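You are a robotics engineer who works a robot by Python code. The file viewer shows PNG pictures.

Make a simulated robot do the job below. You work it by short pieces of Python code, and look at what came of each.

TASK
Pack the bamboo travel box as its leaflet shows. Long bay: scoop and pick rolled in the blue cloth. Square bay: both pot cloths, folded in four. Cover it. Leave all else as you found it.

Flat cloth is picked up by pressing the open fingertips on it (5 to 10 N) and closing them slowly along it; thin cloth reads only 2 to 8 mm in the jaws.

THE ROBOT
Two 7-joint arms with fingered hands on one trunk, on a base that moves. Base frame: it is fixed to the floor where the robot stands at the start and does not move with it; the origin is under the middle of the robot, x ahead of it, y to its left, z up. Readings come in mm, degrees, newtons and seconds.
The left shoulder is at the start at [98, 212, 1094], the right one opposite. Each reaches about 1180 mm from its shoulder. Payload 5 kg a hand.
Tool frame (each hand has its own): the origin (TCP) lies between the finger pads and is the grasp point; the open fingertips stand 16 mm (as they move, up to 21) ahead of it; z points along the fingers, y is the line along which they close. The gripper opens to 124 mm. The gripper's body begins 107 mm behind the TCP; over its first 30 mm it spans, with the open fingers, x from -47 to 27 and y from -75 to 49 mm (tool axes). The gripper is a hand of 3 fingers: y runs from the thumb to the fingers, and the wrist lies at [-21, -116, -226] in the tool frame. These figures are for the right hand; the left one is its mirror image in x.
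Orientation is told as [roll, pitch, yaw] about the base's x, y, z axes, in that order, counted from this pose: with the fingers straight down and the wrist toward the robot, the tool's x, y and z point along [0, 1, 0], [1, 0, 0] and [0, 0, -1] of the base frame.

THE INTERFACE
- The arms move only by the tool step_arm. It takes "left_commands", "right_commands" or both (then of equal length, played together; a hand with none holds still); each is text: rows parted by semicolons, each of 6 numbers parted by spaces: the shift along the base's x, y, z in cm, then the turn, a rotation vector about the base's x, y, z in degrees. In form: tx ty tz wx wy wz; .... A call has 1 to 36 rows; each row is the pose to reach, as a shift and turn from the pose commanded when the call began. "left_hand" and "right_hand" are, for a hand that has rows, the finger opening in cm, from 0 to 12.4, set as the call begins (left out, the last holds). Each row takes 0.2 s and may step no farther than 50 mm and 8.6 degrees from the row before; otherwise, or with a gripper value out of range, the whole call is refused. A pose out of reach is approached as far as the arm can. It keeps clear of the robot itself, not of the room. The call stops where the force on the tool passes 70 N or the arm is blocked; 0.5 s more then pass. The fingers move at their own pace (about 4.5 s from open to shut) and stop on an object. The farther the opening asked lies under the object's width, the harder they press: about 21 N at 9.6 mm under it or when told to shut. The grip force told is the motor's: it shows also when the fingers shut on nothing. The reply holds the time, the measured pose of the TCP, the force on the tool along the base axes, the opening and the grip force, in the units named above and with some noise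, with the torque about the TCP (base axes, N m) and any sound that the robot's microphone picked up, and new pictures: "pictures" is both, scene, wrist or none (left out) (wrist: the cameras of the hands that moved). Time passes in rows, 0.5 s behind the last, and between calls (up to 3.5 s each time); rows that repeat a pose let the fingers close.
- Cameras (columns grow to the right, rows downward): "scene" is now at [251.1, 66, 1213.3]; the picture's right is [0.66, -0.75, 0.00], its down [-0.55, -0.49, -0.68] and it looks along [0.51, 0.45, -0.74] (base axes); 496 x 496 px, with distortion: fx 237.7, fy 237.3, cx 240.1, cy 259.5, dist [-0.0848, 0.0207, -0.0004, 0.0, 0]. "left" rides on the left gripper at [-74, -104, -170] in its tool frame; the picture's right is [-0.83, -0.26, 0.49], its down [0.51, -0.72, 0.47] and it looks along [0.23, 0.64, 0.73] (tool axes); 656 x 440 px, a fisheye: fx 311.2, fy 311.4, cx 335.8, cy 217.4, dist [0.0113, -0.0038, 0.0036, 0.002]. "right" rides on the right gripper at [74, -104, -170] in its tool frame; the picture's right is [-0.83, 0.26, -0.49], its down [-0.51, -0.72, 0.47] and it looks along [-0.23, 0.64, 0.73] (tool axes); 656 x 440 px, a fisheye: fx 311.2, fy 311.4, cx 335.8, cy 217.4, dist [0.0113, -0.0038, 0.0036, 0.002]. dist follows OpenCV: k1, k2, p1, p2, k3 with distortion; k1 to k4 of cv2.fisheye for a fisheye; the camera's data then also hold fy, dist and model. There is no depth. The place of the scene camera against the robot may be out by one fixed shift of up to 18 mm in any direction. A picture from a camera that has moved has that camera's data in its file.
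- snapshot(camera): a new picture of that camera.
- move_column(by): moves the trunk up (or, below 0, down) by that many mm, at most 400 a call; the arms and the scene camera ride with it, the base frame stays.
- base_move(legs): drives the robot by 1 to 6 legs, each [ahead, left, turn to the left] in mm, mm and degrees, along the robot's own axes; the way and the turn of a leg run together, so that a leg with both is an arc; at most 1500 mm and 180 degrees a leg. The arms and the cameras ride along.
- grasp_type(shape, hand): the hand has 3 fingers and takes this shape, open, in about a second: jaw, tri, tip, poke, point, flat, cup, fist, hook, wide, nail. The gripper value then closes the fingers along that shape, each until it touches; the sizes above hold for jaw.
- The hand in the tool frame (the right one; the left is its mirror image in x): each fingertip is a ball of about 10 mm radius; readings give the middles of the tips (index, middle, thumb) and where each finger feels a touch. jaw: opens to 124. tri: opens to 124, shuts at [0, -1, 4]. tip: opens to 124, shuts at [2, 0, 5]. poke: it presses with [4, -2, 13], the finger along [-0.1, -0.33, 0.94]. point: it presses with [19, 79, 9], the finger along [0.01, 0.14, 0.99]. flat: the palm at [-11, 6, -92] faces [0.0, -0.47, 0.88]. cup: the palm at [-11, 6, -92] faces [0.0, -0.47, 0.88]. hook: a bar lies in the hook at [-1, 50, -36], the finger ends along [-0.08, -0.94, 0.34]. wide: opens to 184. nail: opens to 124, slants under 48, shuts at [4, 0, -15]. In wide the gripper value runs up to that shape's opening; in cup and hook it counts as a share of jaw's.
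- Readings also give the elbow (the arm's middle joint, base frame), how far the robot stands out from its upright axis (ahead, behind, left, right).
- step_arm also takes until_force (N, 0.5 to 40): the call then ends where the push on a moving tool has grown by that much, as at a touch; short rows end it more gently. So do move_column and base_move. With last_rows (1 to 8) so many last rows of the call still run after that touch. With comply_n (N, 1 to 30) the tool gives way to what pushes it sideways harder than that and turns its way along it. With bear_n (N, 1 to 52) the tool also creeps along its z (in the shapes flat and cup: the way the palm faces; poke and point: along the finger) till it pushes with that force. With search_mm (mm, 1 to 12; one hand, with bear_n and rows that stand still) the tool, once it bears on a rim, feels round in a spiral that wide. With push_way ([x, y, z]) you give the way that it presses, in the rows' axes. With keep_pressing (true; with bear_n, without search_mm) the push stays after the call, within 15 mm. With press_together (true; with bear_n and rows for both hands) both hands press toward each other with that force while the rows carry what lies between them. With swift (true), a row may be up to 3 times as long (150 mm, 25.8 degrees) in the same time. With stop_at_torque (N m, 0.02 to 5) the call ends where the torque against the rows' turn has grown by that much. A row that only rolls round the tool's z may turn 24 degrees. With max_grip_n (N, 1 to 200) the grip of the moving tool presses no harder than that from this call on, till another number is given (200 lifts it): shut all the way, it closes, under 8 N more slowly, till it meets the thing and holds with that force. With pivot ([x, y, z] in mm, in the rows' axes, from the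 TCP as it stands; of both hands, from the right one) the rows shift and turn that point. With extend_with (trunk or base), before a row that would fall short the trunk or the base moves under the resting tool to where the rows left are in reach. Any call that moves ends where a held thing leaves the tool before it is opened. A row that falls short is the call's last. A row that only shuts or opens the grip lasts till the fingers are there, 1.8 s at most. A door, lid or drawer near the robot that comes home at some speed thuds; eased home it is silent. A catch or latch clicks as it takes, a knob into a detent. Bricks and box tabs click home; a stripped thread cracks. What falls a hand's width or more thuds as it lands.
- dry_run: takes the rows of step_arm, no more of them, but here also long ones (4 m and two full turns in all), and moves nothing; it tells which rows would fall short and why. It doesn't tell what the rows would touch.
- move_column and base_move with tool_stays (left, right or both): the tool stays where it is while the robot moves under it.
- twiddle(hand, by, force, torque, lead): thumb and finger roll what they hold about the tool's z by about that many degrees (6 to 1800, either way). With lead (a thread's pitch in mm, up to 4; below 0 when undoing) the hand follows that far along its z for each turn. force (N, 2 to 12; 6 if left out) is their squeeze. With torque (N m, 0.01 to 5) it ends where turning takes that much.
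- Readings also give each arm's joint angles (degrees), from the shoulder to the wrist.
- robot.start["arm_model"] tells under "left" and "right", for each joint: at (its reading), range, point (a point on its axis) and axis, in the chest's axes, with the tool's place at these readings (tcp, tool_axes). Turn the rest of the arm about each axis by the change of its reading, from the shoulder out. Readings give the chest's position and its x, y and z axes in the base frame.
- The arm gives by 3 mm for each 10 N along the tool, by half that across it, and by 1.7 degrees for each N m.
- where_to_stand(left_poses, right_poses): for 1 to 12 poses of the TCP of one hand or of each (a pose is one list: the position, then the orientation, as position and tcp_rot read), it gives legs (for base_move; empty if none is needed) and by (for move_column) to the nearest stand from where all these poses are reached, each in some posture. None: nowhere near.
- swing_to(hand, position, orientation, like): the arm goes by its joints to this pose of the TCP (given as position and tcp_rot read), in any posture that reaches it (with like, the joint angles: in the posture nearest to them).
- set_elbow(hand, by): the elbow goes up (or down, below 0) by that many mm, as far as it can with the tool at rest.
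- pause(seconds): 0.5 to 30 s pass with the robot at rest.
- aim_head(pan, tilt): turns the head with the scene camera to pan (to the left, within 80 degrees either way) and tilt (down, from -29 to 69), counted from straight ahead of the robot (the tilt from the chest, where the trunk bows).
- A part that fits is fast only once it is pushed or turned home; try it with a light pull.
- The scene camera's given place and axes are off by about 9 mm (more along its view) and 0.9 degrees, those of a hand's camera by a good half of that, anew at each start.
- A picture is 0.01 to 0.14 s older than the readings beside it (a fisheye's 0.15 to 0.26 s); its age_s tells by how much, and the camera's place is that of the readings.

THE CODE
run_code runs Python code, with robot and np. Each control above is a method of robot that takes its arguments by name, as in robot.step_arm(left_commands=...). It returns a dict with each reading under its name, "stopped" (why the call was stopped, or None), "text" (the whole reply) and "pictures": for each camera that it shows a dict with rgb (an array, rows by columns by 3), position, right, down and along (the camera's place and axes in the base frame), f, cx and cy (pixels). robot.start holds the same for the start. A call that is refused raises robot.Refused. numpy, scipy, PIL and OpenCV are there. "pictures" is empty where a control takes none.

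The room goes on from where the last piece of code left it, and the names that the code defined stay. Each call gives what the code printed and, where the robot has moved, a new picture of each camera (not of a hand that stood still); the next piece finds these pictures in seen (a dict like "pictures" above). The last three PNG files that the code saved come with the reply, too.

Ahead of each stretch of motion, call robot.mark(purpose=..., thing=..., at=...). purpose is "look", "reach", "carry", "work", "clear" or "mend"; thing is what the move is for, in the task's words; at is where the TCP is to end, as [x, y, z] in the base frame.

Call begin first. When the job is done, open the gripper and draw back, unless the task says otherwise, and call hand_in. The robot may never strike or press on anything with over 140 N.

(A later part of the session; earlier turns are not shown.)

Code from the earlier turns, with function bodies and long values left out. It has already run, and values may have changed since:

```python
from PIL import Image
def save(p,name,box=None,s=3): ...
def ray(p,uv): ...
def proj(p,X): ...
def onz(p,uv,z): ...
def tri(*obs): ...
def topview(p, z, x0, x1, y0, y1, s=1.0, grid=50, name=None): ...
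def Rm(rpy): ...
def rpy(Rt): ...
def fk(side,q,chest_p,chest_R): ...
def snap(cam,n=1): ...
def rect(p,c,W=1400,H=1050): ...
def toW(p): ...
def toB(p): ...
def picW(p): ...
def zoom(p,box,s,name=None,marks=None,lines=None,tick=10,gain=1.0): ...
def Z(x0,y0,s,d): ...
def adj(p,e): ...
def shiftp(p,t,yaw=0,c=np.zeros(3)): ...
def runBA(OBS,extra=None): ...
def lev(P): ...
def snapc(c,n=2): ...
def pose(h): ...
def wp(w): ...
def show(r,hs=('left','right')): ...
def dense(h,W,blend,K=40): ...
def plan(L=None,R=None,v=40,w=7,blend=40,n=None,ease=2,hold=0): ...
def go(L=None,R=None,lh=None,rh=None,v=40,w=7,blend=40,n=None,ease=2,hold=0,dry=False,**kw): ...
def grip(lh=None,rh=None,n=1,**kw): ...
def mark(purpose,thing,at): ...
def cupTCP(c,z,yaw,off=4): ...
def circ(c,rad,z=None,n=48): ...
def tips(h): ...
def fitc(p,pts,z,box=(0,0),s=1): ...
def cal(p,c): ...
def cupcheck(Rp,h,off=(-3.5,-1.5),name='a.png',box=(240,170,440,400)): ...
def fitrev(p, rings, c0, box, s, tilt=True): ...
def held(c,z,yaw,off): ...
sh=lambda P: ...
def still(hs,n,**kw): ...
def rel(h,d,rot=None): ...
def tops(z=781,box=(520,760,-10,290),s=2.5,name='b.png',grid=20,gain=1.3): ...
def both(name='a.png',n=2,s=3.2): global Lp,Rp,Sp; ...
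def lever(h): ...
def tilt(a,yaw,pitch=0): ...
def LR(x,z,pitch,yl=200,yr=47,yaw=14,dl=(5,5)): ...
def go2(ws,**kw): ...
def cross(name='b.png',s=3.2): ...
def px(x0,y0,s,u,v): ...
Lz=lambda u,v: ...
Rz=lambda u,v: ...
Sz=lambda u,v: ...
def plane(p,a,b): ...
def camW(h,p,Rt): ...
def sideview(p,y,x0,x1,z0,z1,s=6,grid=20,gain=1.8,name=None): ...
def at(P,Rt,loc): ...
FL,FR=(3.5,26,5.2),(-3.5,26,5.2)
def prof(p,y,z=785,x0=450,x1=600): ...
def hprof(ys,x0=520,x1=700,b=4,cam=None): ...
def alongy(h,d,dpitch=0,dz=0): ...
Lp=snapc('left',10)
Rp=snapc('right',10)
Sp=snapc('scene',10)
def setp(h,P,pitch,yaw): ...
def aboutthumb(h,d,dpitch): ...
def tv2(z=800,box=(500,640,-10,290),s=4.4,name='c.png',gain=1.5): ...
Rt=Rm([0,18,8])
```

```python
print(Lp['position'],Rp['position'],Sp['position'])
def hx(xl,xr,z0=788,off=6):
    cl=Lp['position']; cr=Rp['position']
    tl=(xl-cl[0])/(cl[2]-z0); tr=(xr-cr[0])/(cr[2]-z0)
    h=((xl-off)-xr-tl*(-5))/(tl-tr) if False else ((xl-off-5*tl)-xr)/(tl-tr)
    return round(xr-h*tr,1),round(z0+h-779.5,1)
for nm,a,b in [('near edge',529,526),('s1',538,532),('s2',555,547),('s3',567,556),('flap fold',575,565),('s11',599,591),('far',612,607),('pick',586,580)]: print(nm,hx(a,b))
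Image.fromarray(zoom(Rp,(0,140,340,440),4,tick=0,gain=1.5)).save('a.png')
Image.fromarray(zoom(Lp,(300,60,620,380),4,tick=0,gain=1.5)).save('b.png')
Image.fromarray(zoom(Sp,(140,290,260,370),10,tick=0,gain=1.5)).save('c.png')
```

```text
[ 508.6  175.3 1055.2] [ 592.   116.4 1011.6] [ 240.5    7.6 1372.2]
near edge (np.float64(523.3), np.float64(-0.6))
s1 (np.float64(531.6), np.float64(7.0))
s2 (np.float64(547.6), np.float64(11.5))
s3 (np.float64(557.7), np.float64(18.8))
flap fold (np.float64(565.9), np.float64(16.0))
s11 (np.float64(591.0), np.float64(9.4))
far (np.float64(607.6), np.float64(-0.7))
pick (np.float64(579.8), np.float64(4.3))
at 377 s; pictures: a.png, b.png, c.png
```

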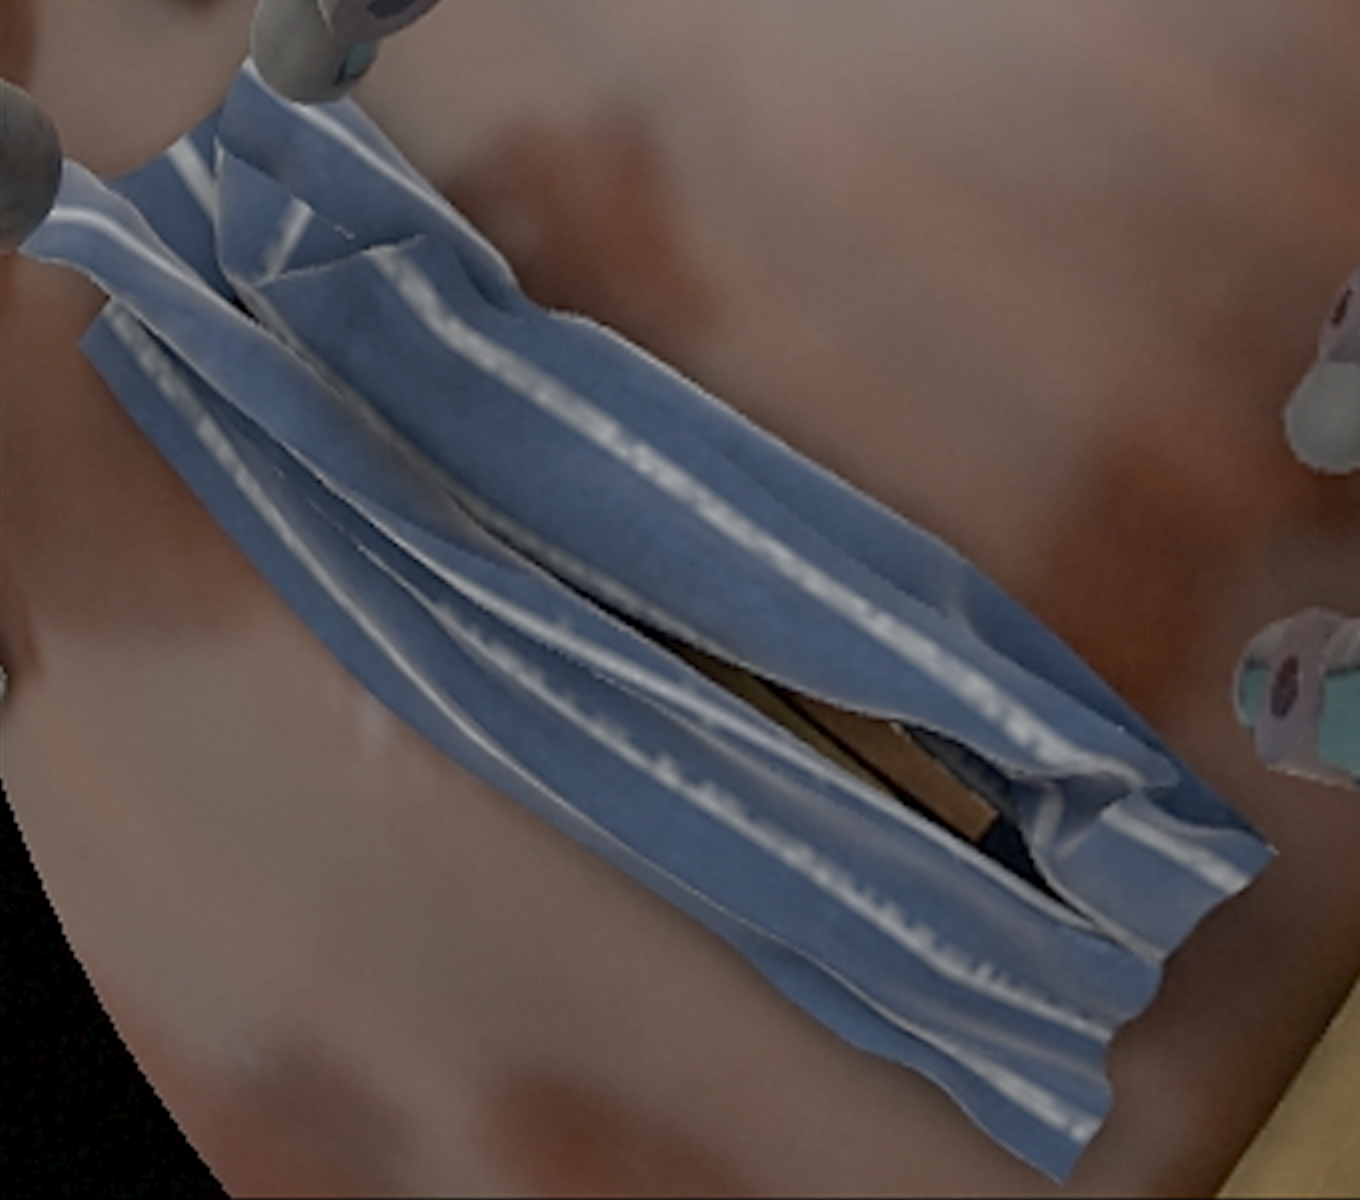

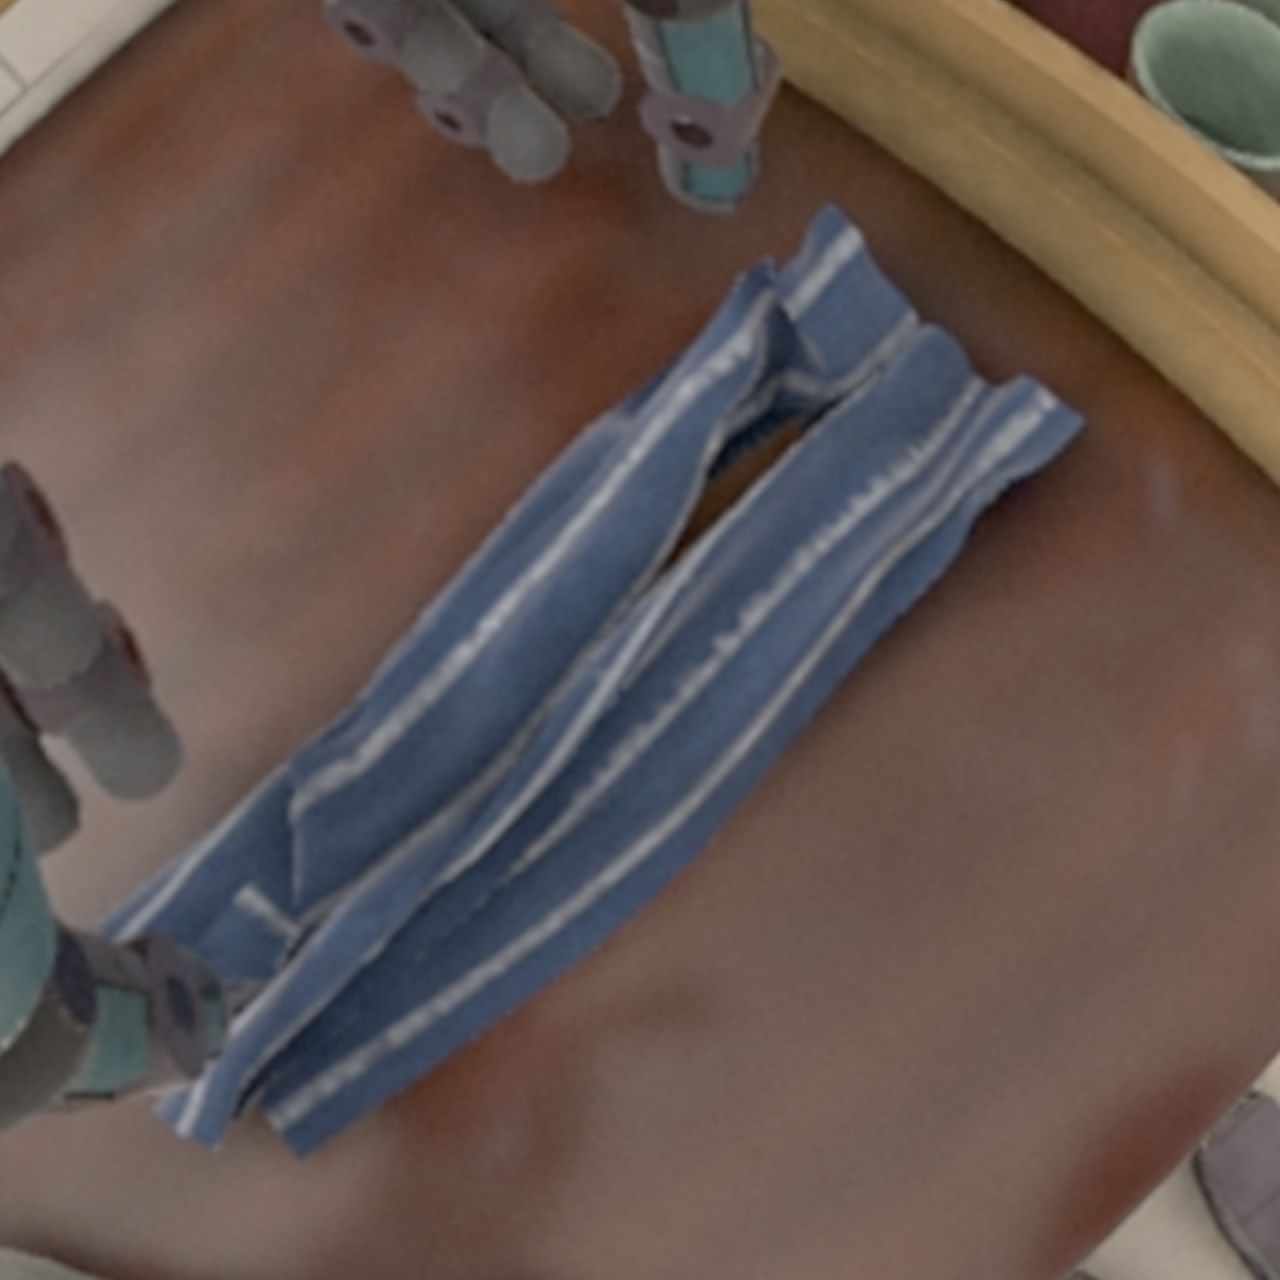

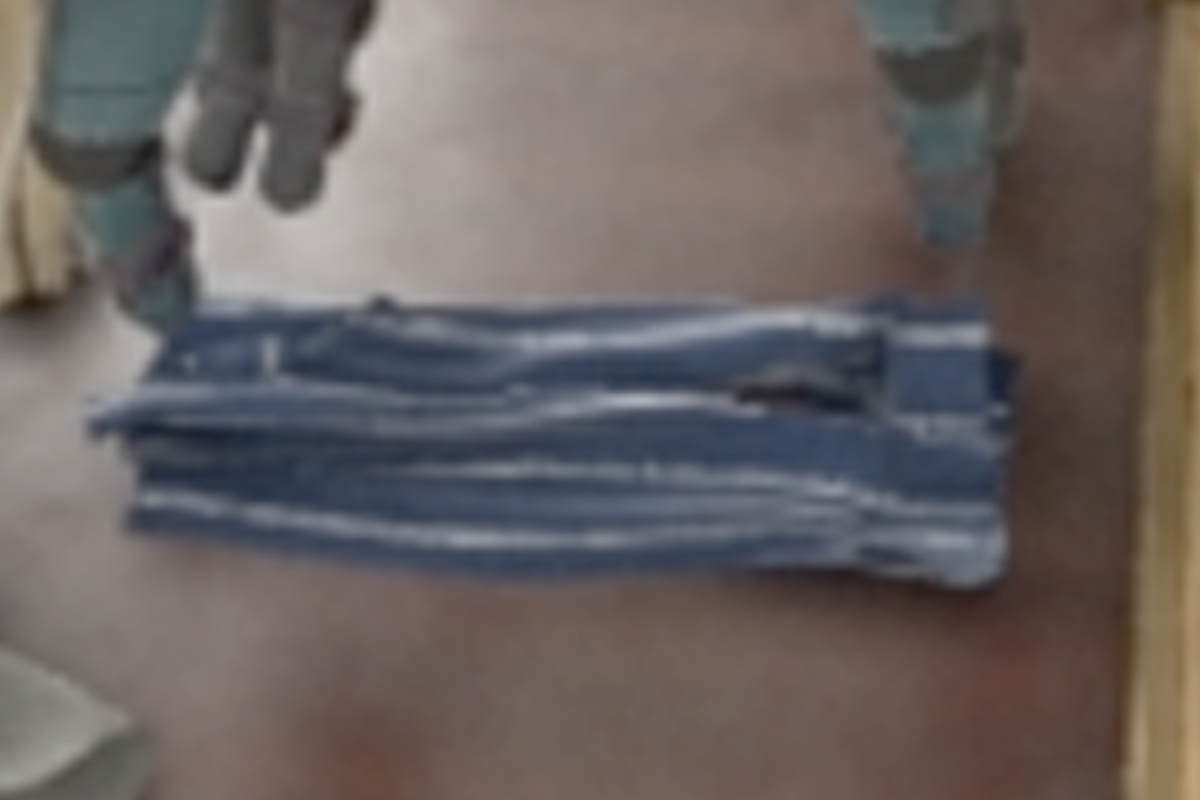

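```python
mark('mend','blue cloth (roll scoop and pick)',[603,45,806])
RL=Rm([0,20,-14]); RR=Rm([0,20,14])
Lw=[at([600,215,842],RL,FL),at([586,201,828],RL,FL),at([586,201,812],RL,FL)]
Rw=[at([645,48,826],RR,FR),at([588,45,824],RR,FR),at([588,45,802],RR,FR)]
r=go(L=Lw,R=Rw,v=16,blend=12,hold=1)
Lw=[at([596,203,810],RL,FL),at([604,207,804],RL,FL),at([632,218,800],RL,FL)]
Rw=[at([598,45,800],RR,FR),at([606,45,798],RR,FR),at([630,45,794.5],RR,FR)]
r=go(L=Lw,R=Rw,v=7,blend=6,hold=1)
both(); tv2(788,(510,700,0,300),s=3.6)
```

```text
L p [563.3 203.4 825.6] rpy [ -0.1  20.1 -14.2] F [ 0.4  0.1 -0.6] T [-7.  6.  3.] w 26.2 g 0.1 elb [257. 558. 972.]
R p [564.7  43.5 815.9] rpy [ 0.1 20.3 13.8] F [0.  0.7 0.5] T [-12.   1.   2.] w 29.2 g 0.2 elb [ 441. -414. 1017.]
t 379.1 stopped: None ["left joints allow a turn about the tool's z of: [220.0, -40.0]", "right joints allow a turn about the tool's z of: [70.0, -230.0]"]
L p [608.9 220.2 814. ] rpy [ -0.2  20.1 -14.2] F [ 0.5  0.2 -1.1] T [-7.  5.  2.] w 30.1 g 0.0 elb [273. 550. 970.]
R p [607.9  43.1 809. ] rpy [ 0.  19.8 14.3] F [-0.1  0.7  0.3] T [-12.  -2.   0.] w 29.2 g 0.1 elb [ 450. -407. 1023.]
t 381.4 stopped: None ["left joints allow a turn about the tool's z of: [210.0, -50.0]", "right joints allow a turn about the tool's z of: [120.0, -220.0]"]
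at 381 s; pictures: scene, right, left, a.png, c.png
```

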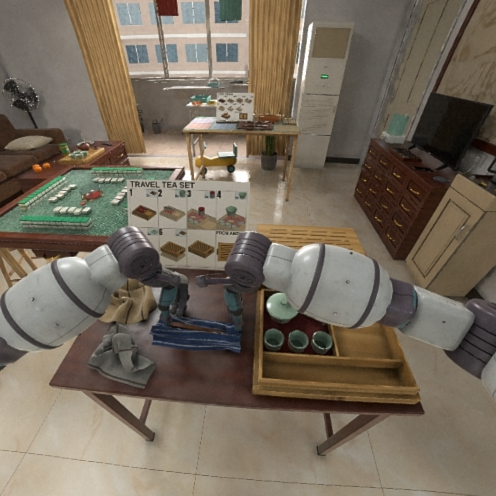

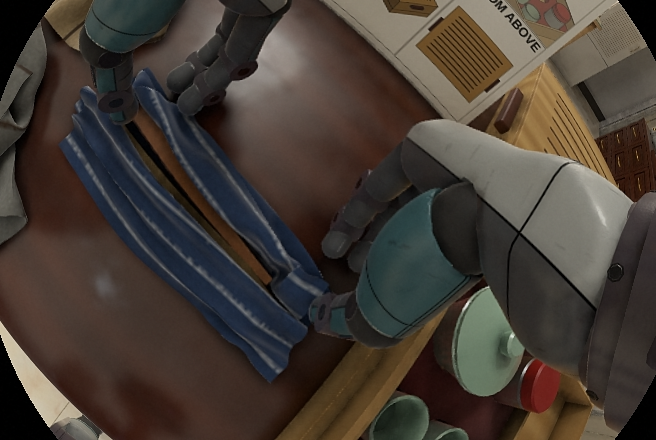

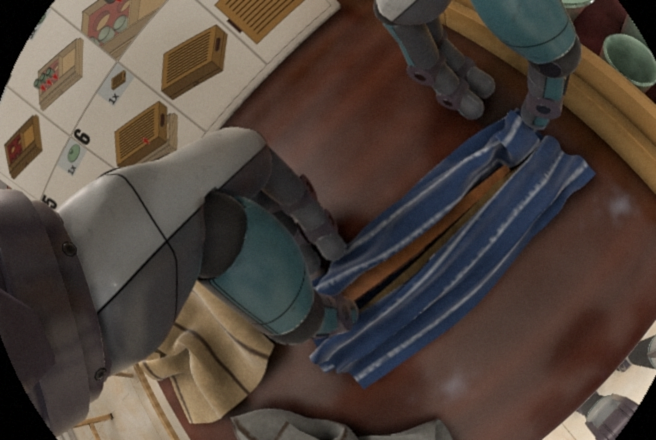

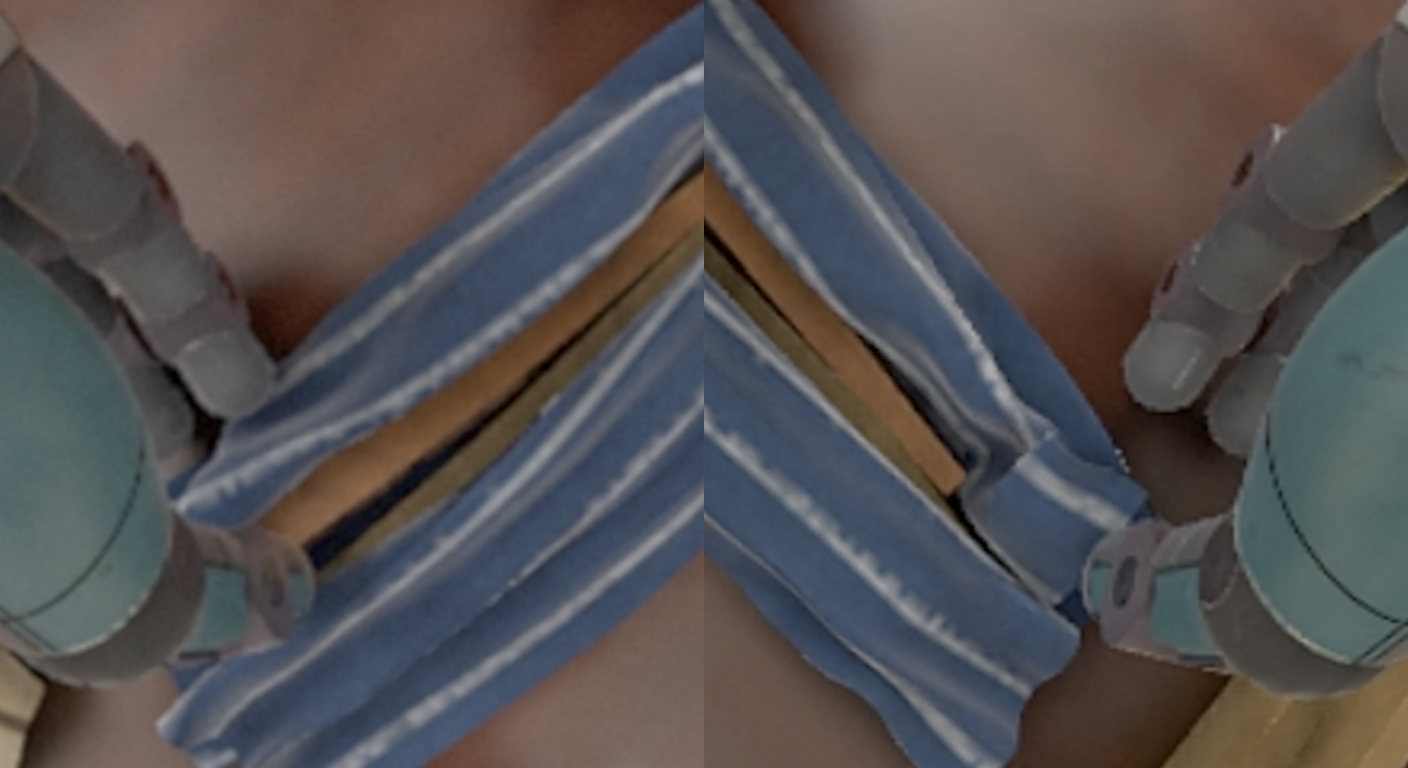

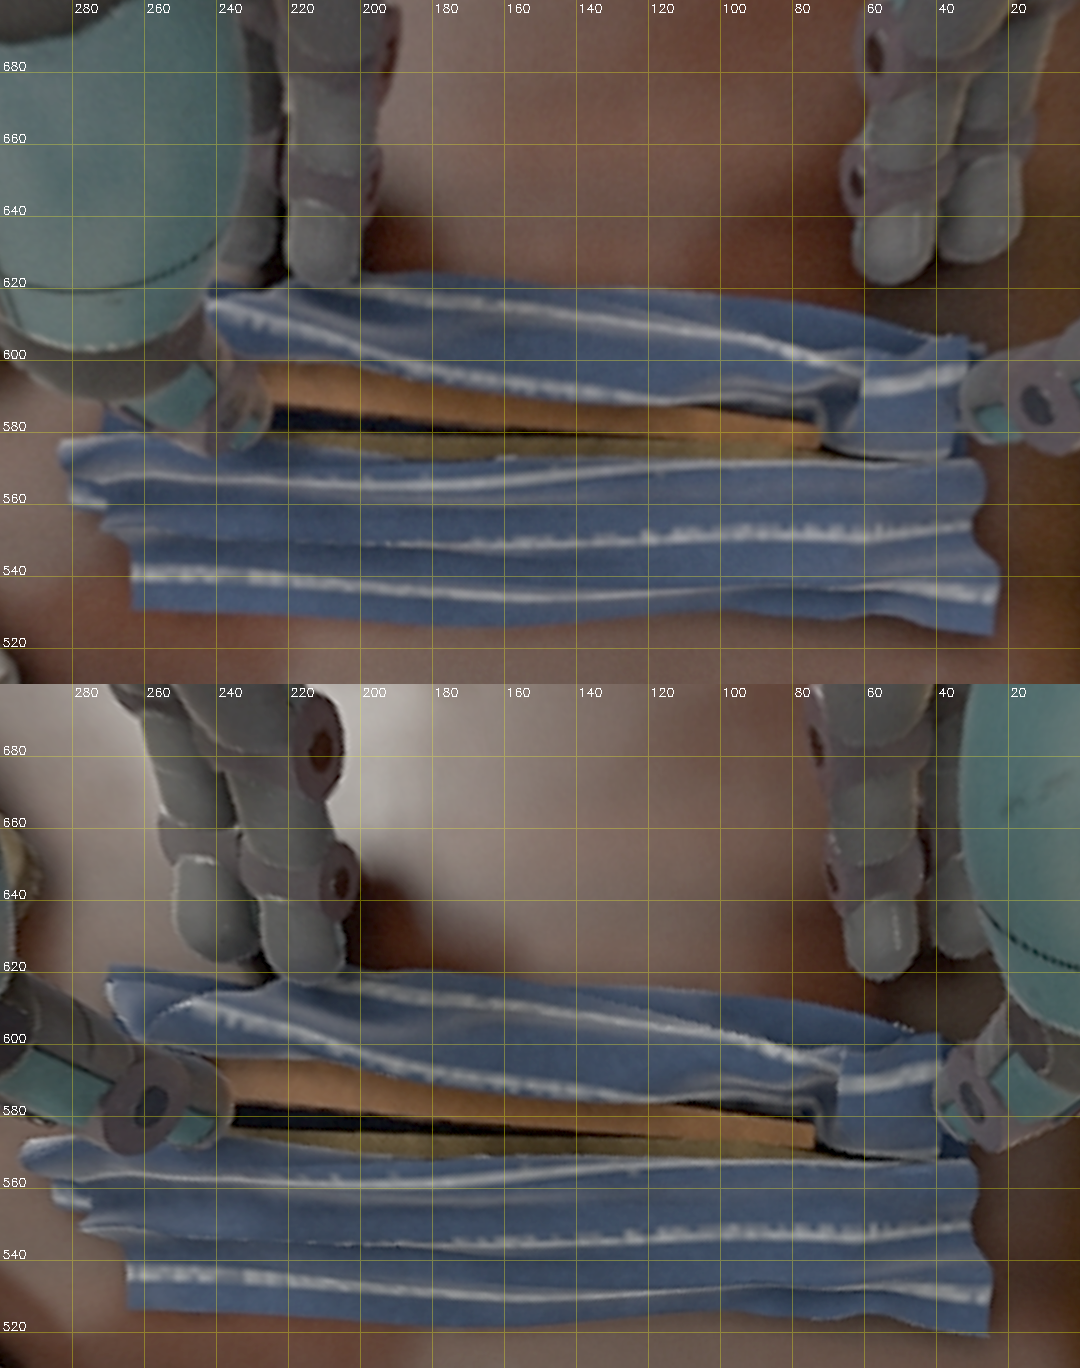

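```python
mark('mend','blue cloth (roll scoop and pick)',[534,84,813])
RRp=Rm([0,18,6])
Rw=[at([615,50,824],RR,FR),at([556,88,824],RRp,FR),at([556,88,808],RRp,FR)]
Lw=[at([630,214,818],RL,FL),at([613,200,819],RL,FL),at([613,200,803],RL,FL)]
go(L=Lw,R=Rw,v=16,blend=10,dry=True)
r=go(L=Lw,R=Rw,v=16,blend=10,hold=2)
both(); tv2(788,(510,700,0,300),s=3.6)
```

```text
DRY [10, 10] every row is in reach
left fingertips at the last pose, as now bent (base frame): [[934.0, 680.0, 804.0], [957.0, 679.0, 804.0], [944.0, 727.0, 822.0]]
right fingertips at the last pose, as now bent (base frame): [[835.0, 716.0, 808.0], [813.0, 709.0, 808.0], [813.0, 759.0, 826.0]]
L p [590.7 202.1 816.4] rpy [  0.   19.6 -13.6] F [ 0.3  0.3 -0.8] T [-9.  3.  2.] w 30.4 g 0.1 elb [270. 546. 964.]
R p [532.5  88.7 820.5] rpy [ 0.1 18.2  6. ] F [-0.3  0.8  0.4] T [-14.  -7.  -2.] w 29.2 g 0.1 elb [ 451. -372.  998.]
t 383.8 stopped: None ["left joints allow a turn about the tool's z of: [210.0, -120.0]", "right joints allow a turn about the tool's z of: [10.0, -220.0]"]
at 384 s; pictures: scene, right, left, a.png, c.png
```

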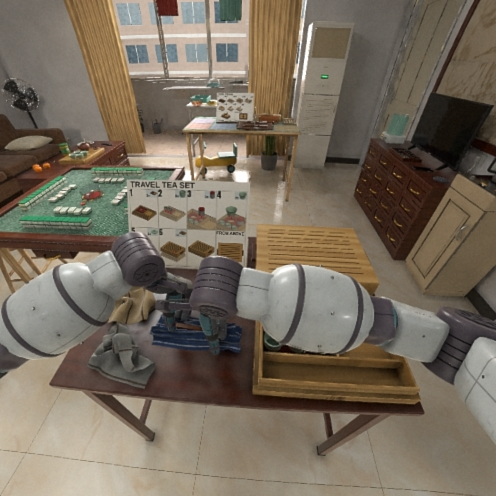

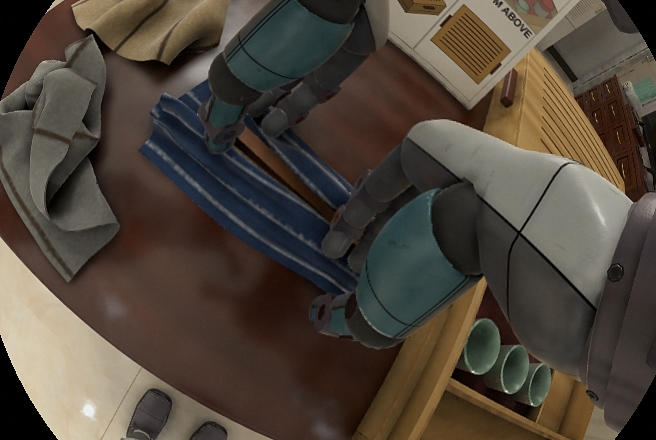

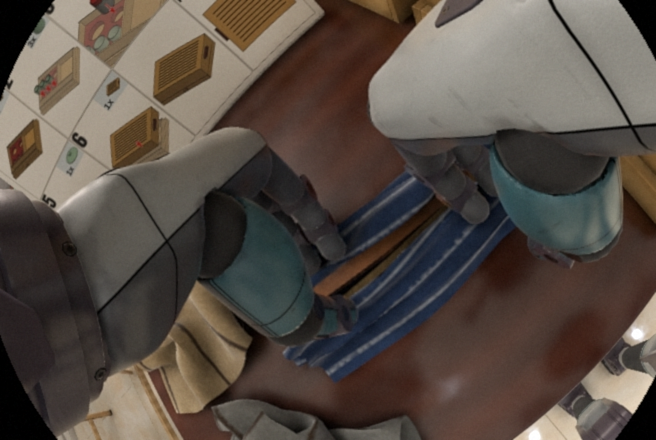

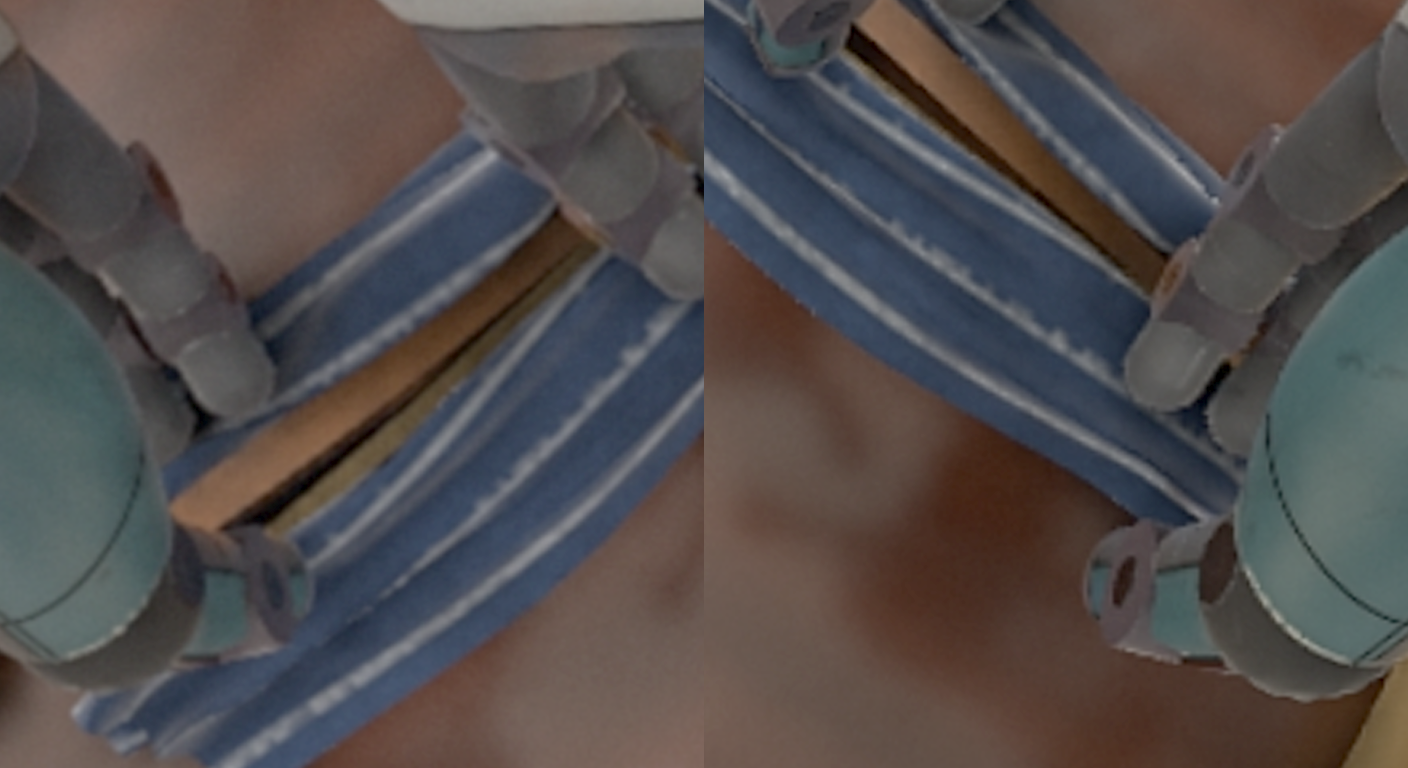

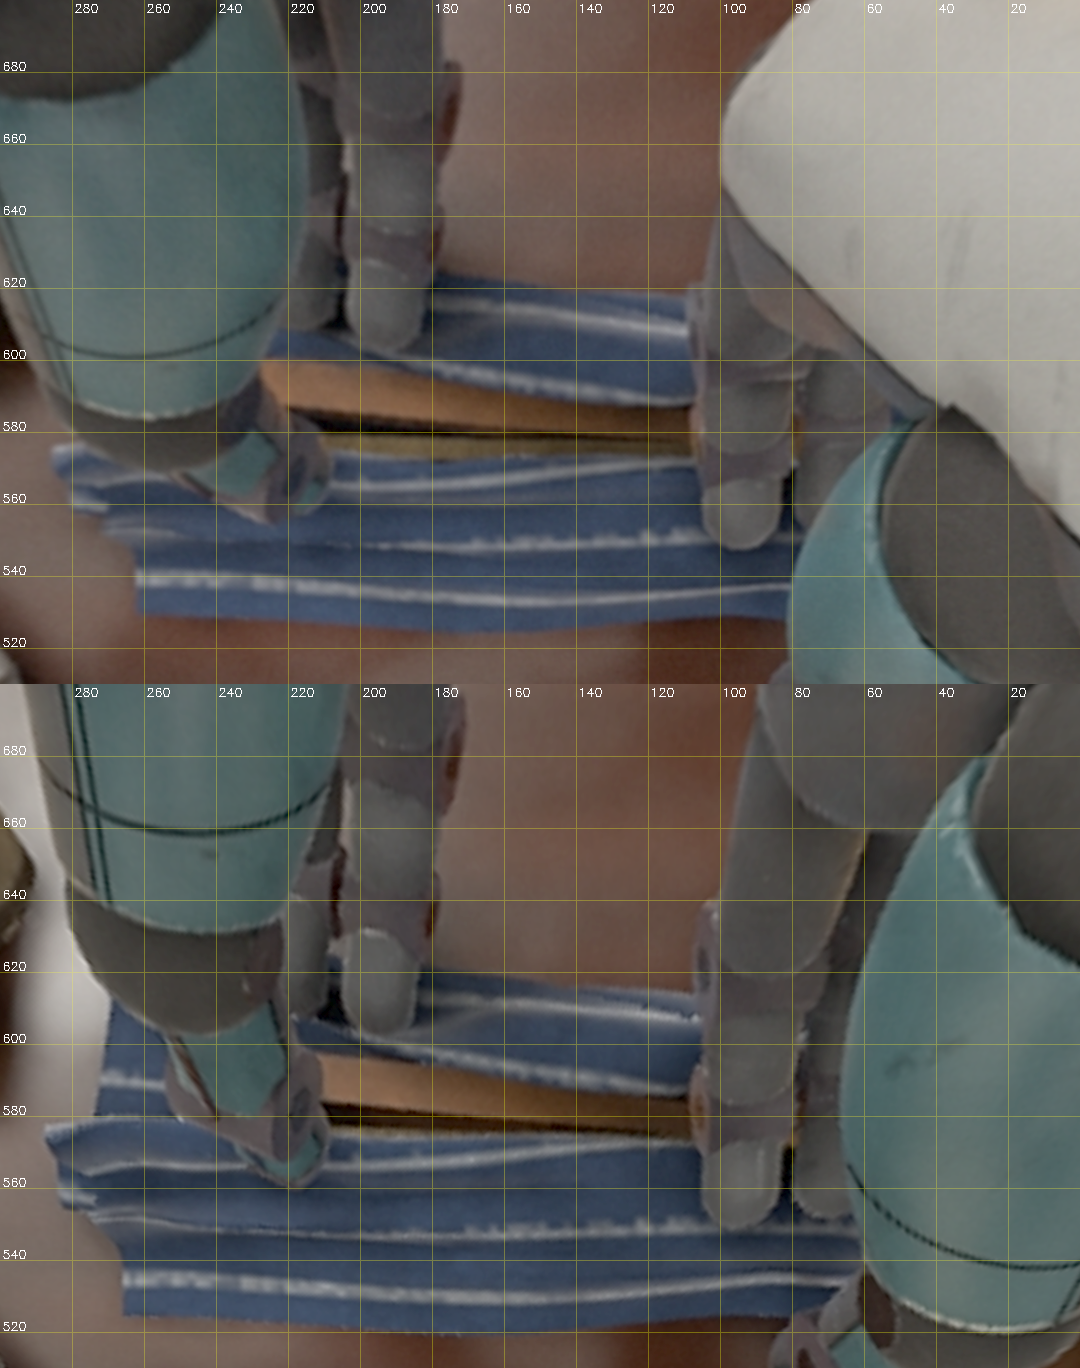

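```python
r=still(('right',),10,bear_n=10,push_way=[0,0,-1],keep_pressing=True)
print(tips('right'))
r=still(('left',),6,bear_n=2,push_way=[0,0,-1])
print(tips('left'))
r=go(L=[rel('left',[30,5,0])],v=5,ease=1,bear_n=2,push_way=[0,0,-1])
print(tips('left')); show(r)
both(); tv2(788,(510,700,0,300),s=3.6)
```

```text
R p [533.2  88.8 813.3] rpy [ 0.2 17.6  6. ] F [-0.4 -0.6 11.3] T [ -9. -19.  -4.] w 30.8 g 0.2 elb [ 448. -372.  994.]
t 386.4 stopped: None ['right_touch: [[14.4, 23.6, 15.7], -, -]', "right joints allow a turn about the tool's z of: [10.0, -220.0]"]
[[553.2  99.7 802. ]
 [556.9  75.  801. ]
 [507.6  86.1 818. ]]
L p [589.7 201.4 811. ] rpy [  0.   19.6 -13.6] F [ 0.3  0.4 -0.9] T [-9.  4.  2.] w 30.4 g 0.1 elb [268. 546. 962.]
t 387.9 stopped: None ['right_touch: [[14.1, 25.4, 16.4], -, -]', "left joints allow a turn about the tool's z of: [210.0, -120.0]"]
[[608.6 188.8 797.5]
 [613.8 210.5 798.5]
 [565.1 207.2 816.8]]
L p [619.4 206.2 807.4] rpy [ -0.1  19.4 -13.6] F [-1.  -0.1  3.7] T [-15.  -3.   1.] w 29.8 g 0.0 elb [282. 536. 961.]
t 390.1 stopped: None ['left_touch: [[-14.1, 24.1, 16.2], -, -]', "left joints allow a turn about the tool's z of: [210.0, -130.0]"]
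[[637.2 193.9 794.8]
 [643.5 215.4 795. ]
 [594.7 212.1 813.1]]
L p [619.4 206.2 807.4] rpy [ -0.1  19.4 -13.6] F [-1.  -0.1  3.7] T [-15.  -3.   1.] w 29.8 g 0.0 elb [282. 536. 961.]
R p [532.6  88.7 813.9] rpy [ 0.2 17.7  6. ] F [-0.4  0.3  9.2] T [ -9. -15.  -1.] w 30.1 g 0.1 elb [ 448. -372.  994.]
t 390.1 stopped: None ['left_touch: [[-14.1, 24.1, 16.2], -, -]', "left joints allow a turn about the tool's z of: [210.0, -130.0]"]
at 390 s; pictures: scene, right, left, a.png, c.png
```

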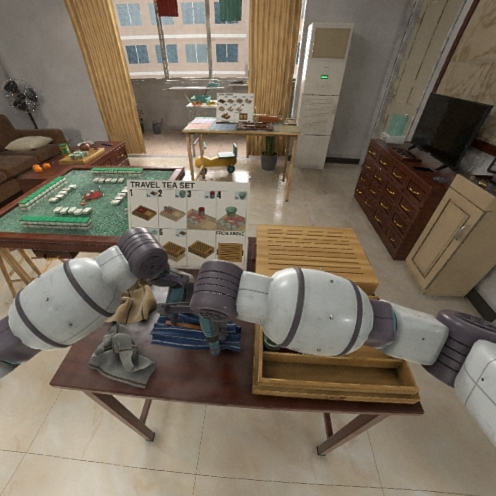

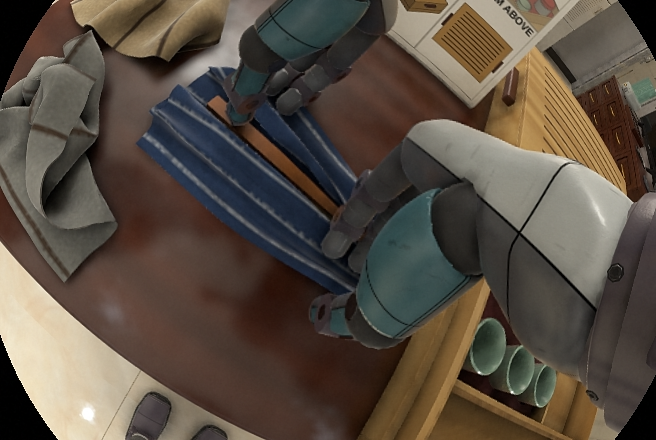

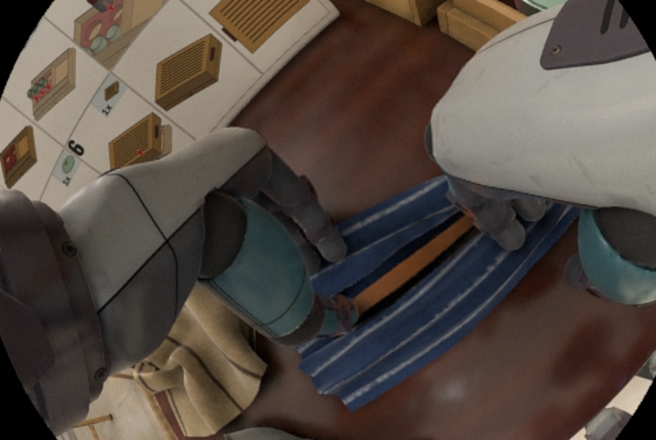

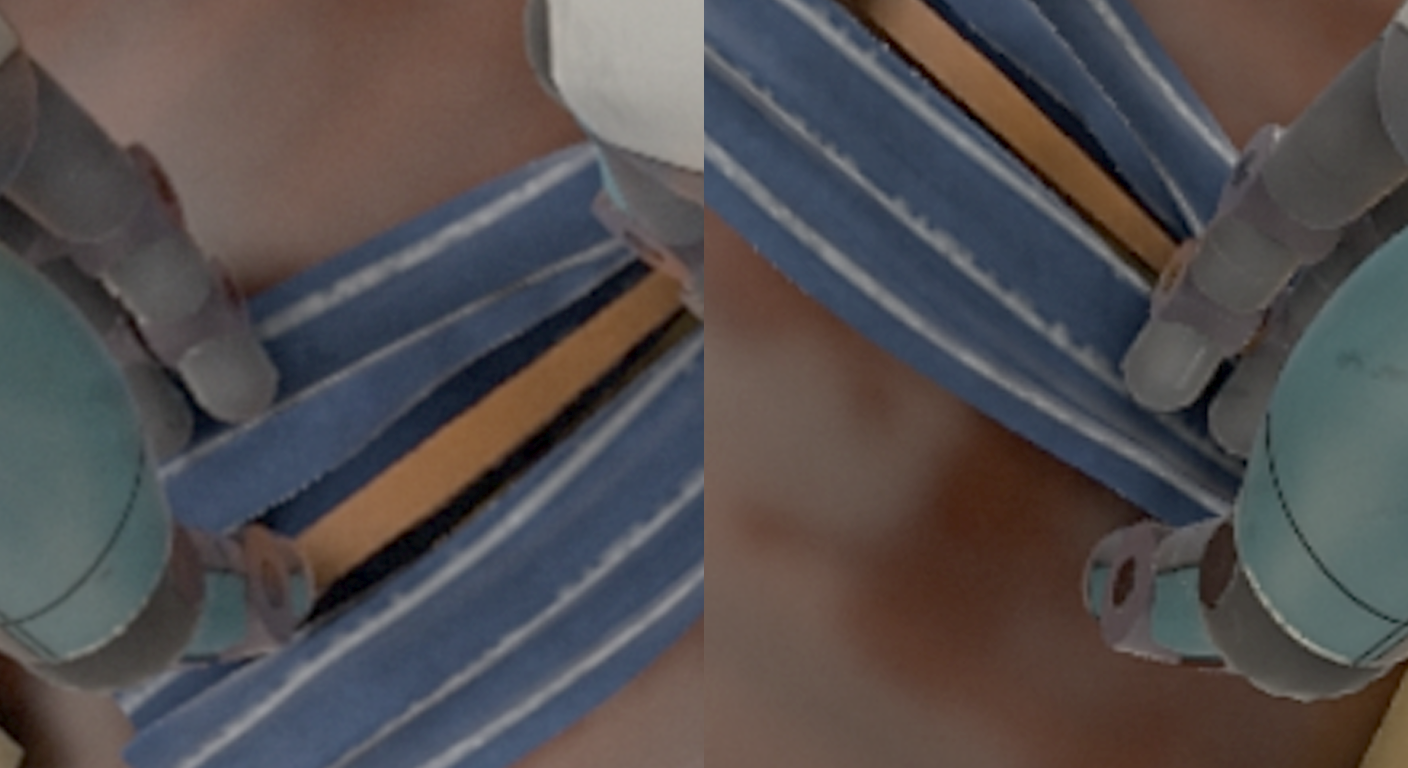

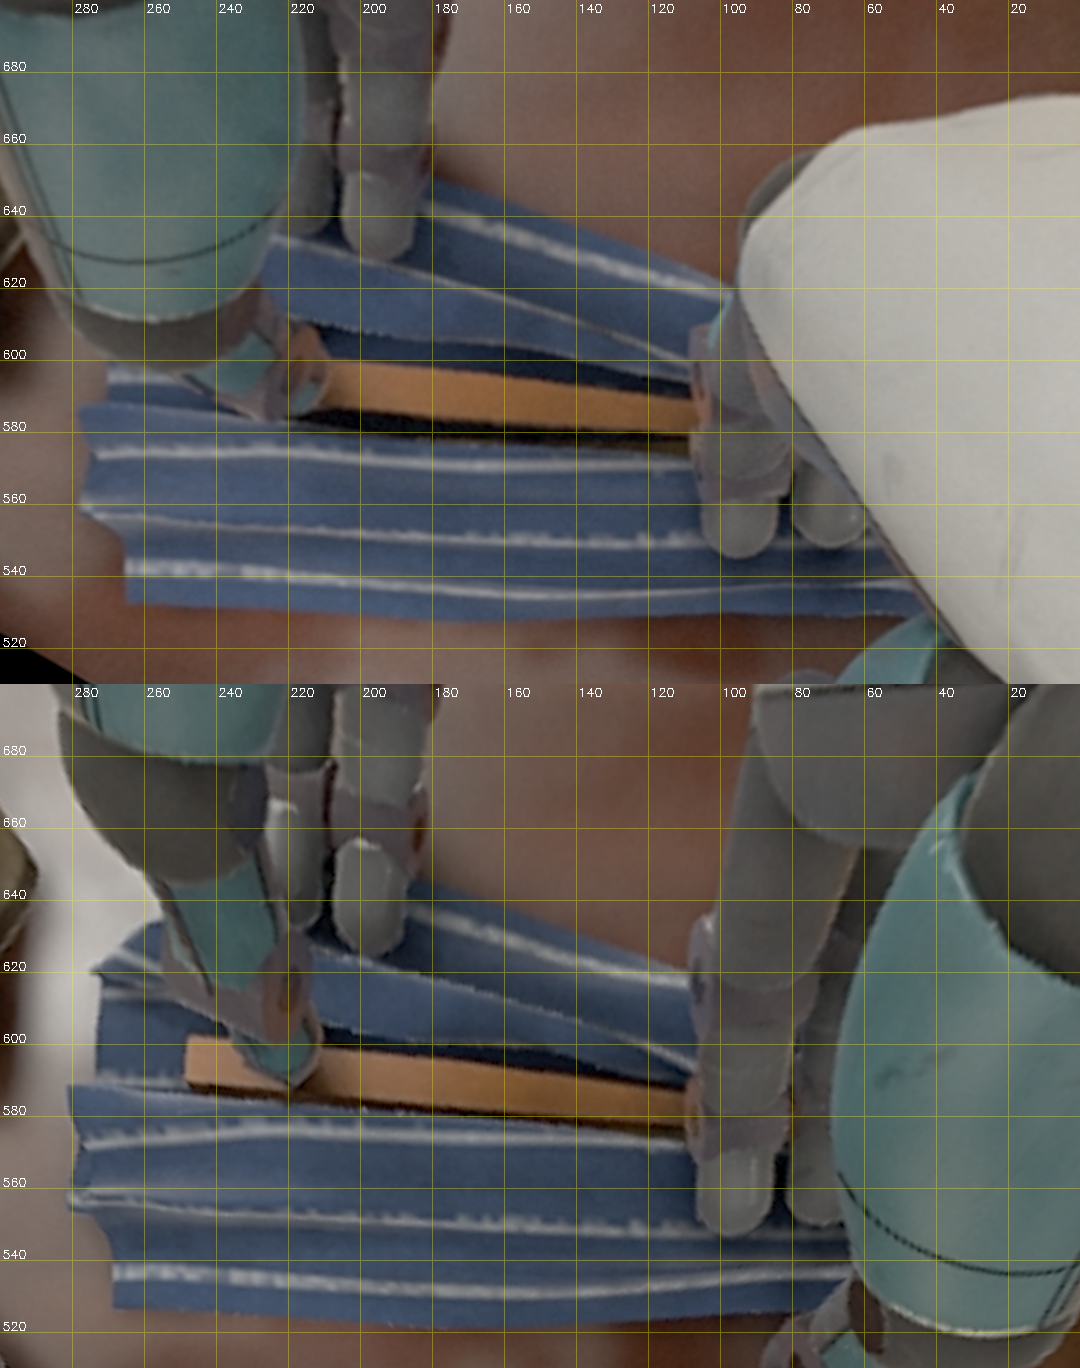

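```python
r=go(L=[rel('left',[44,24,0])],v=7,ease=1,bear_n=2,push_way=[0,0,-1])
print(tips('left'))
both(); tv2(785,(510,740,0,300),s=3.2)
```

```text
L p [663.9 230.4 808.9] rpy [ -0.1  19.5 -13.7] F [-0.9 -0.8  1.1] T [-13.   1.  -1.] w 29.7 g 0.1 elb [298. 530. 967.]
t 392.5 stopped: None ["left joints allow a turn about the tool's z of: [200.0, -140.0]"]
[[682.1 216.5 796.2]
 [689.2 240.1 795.6]
 [639.3 236.3 814.7]]
at 393 s; pictures: scene, left, a.png, c.png
```

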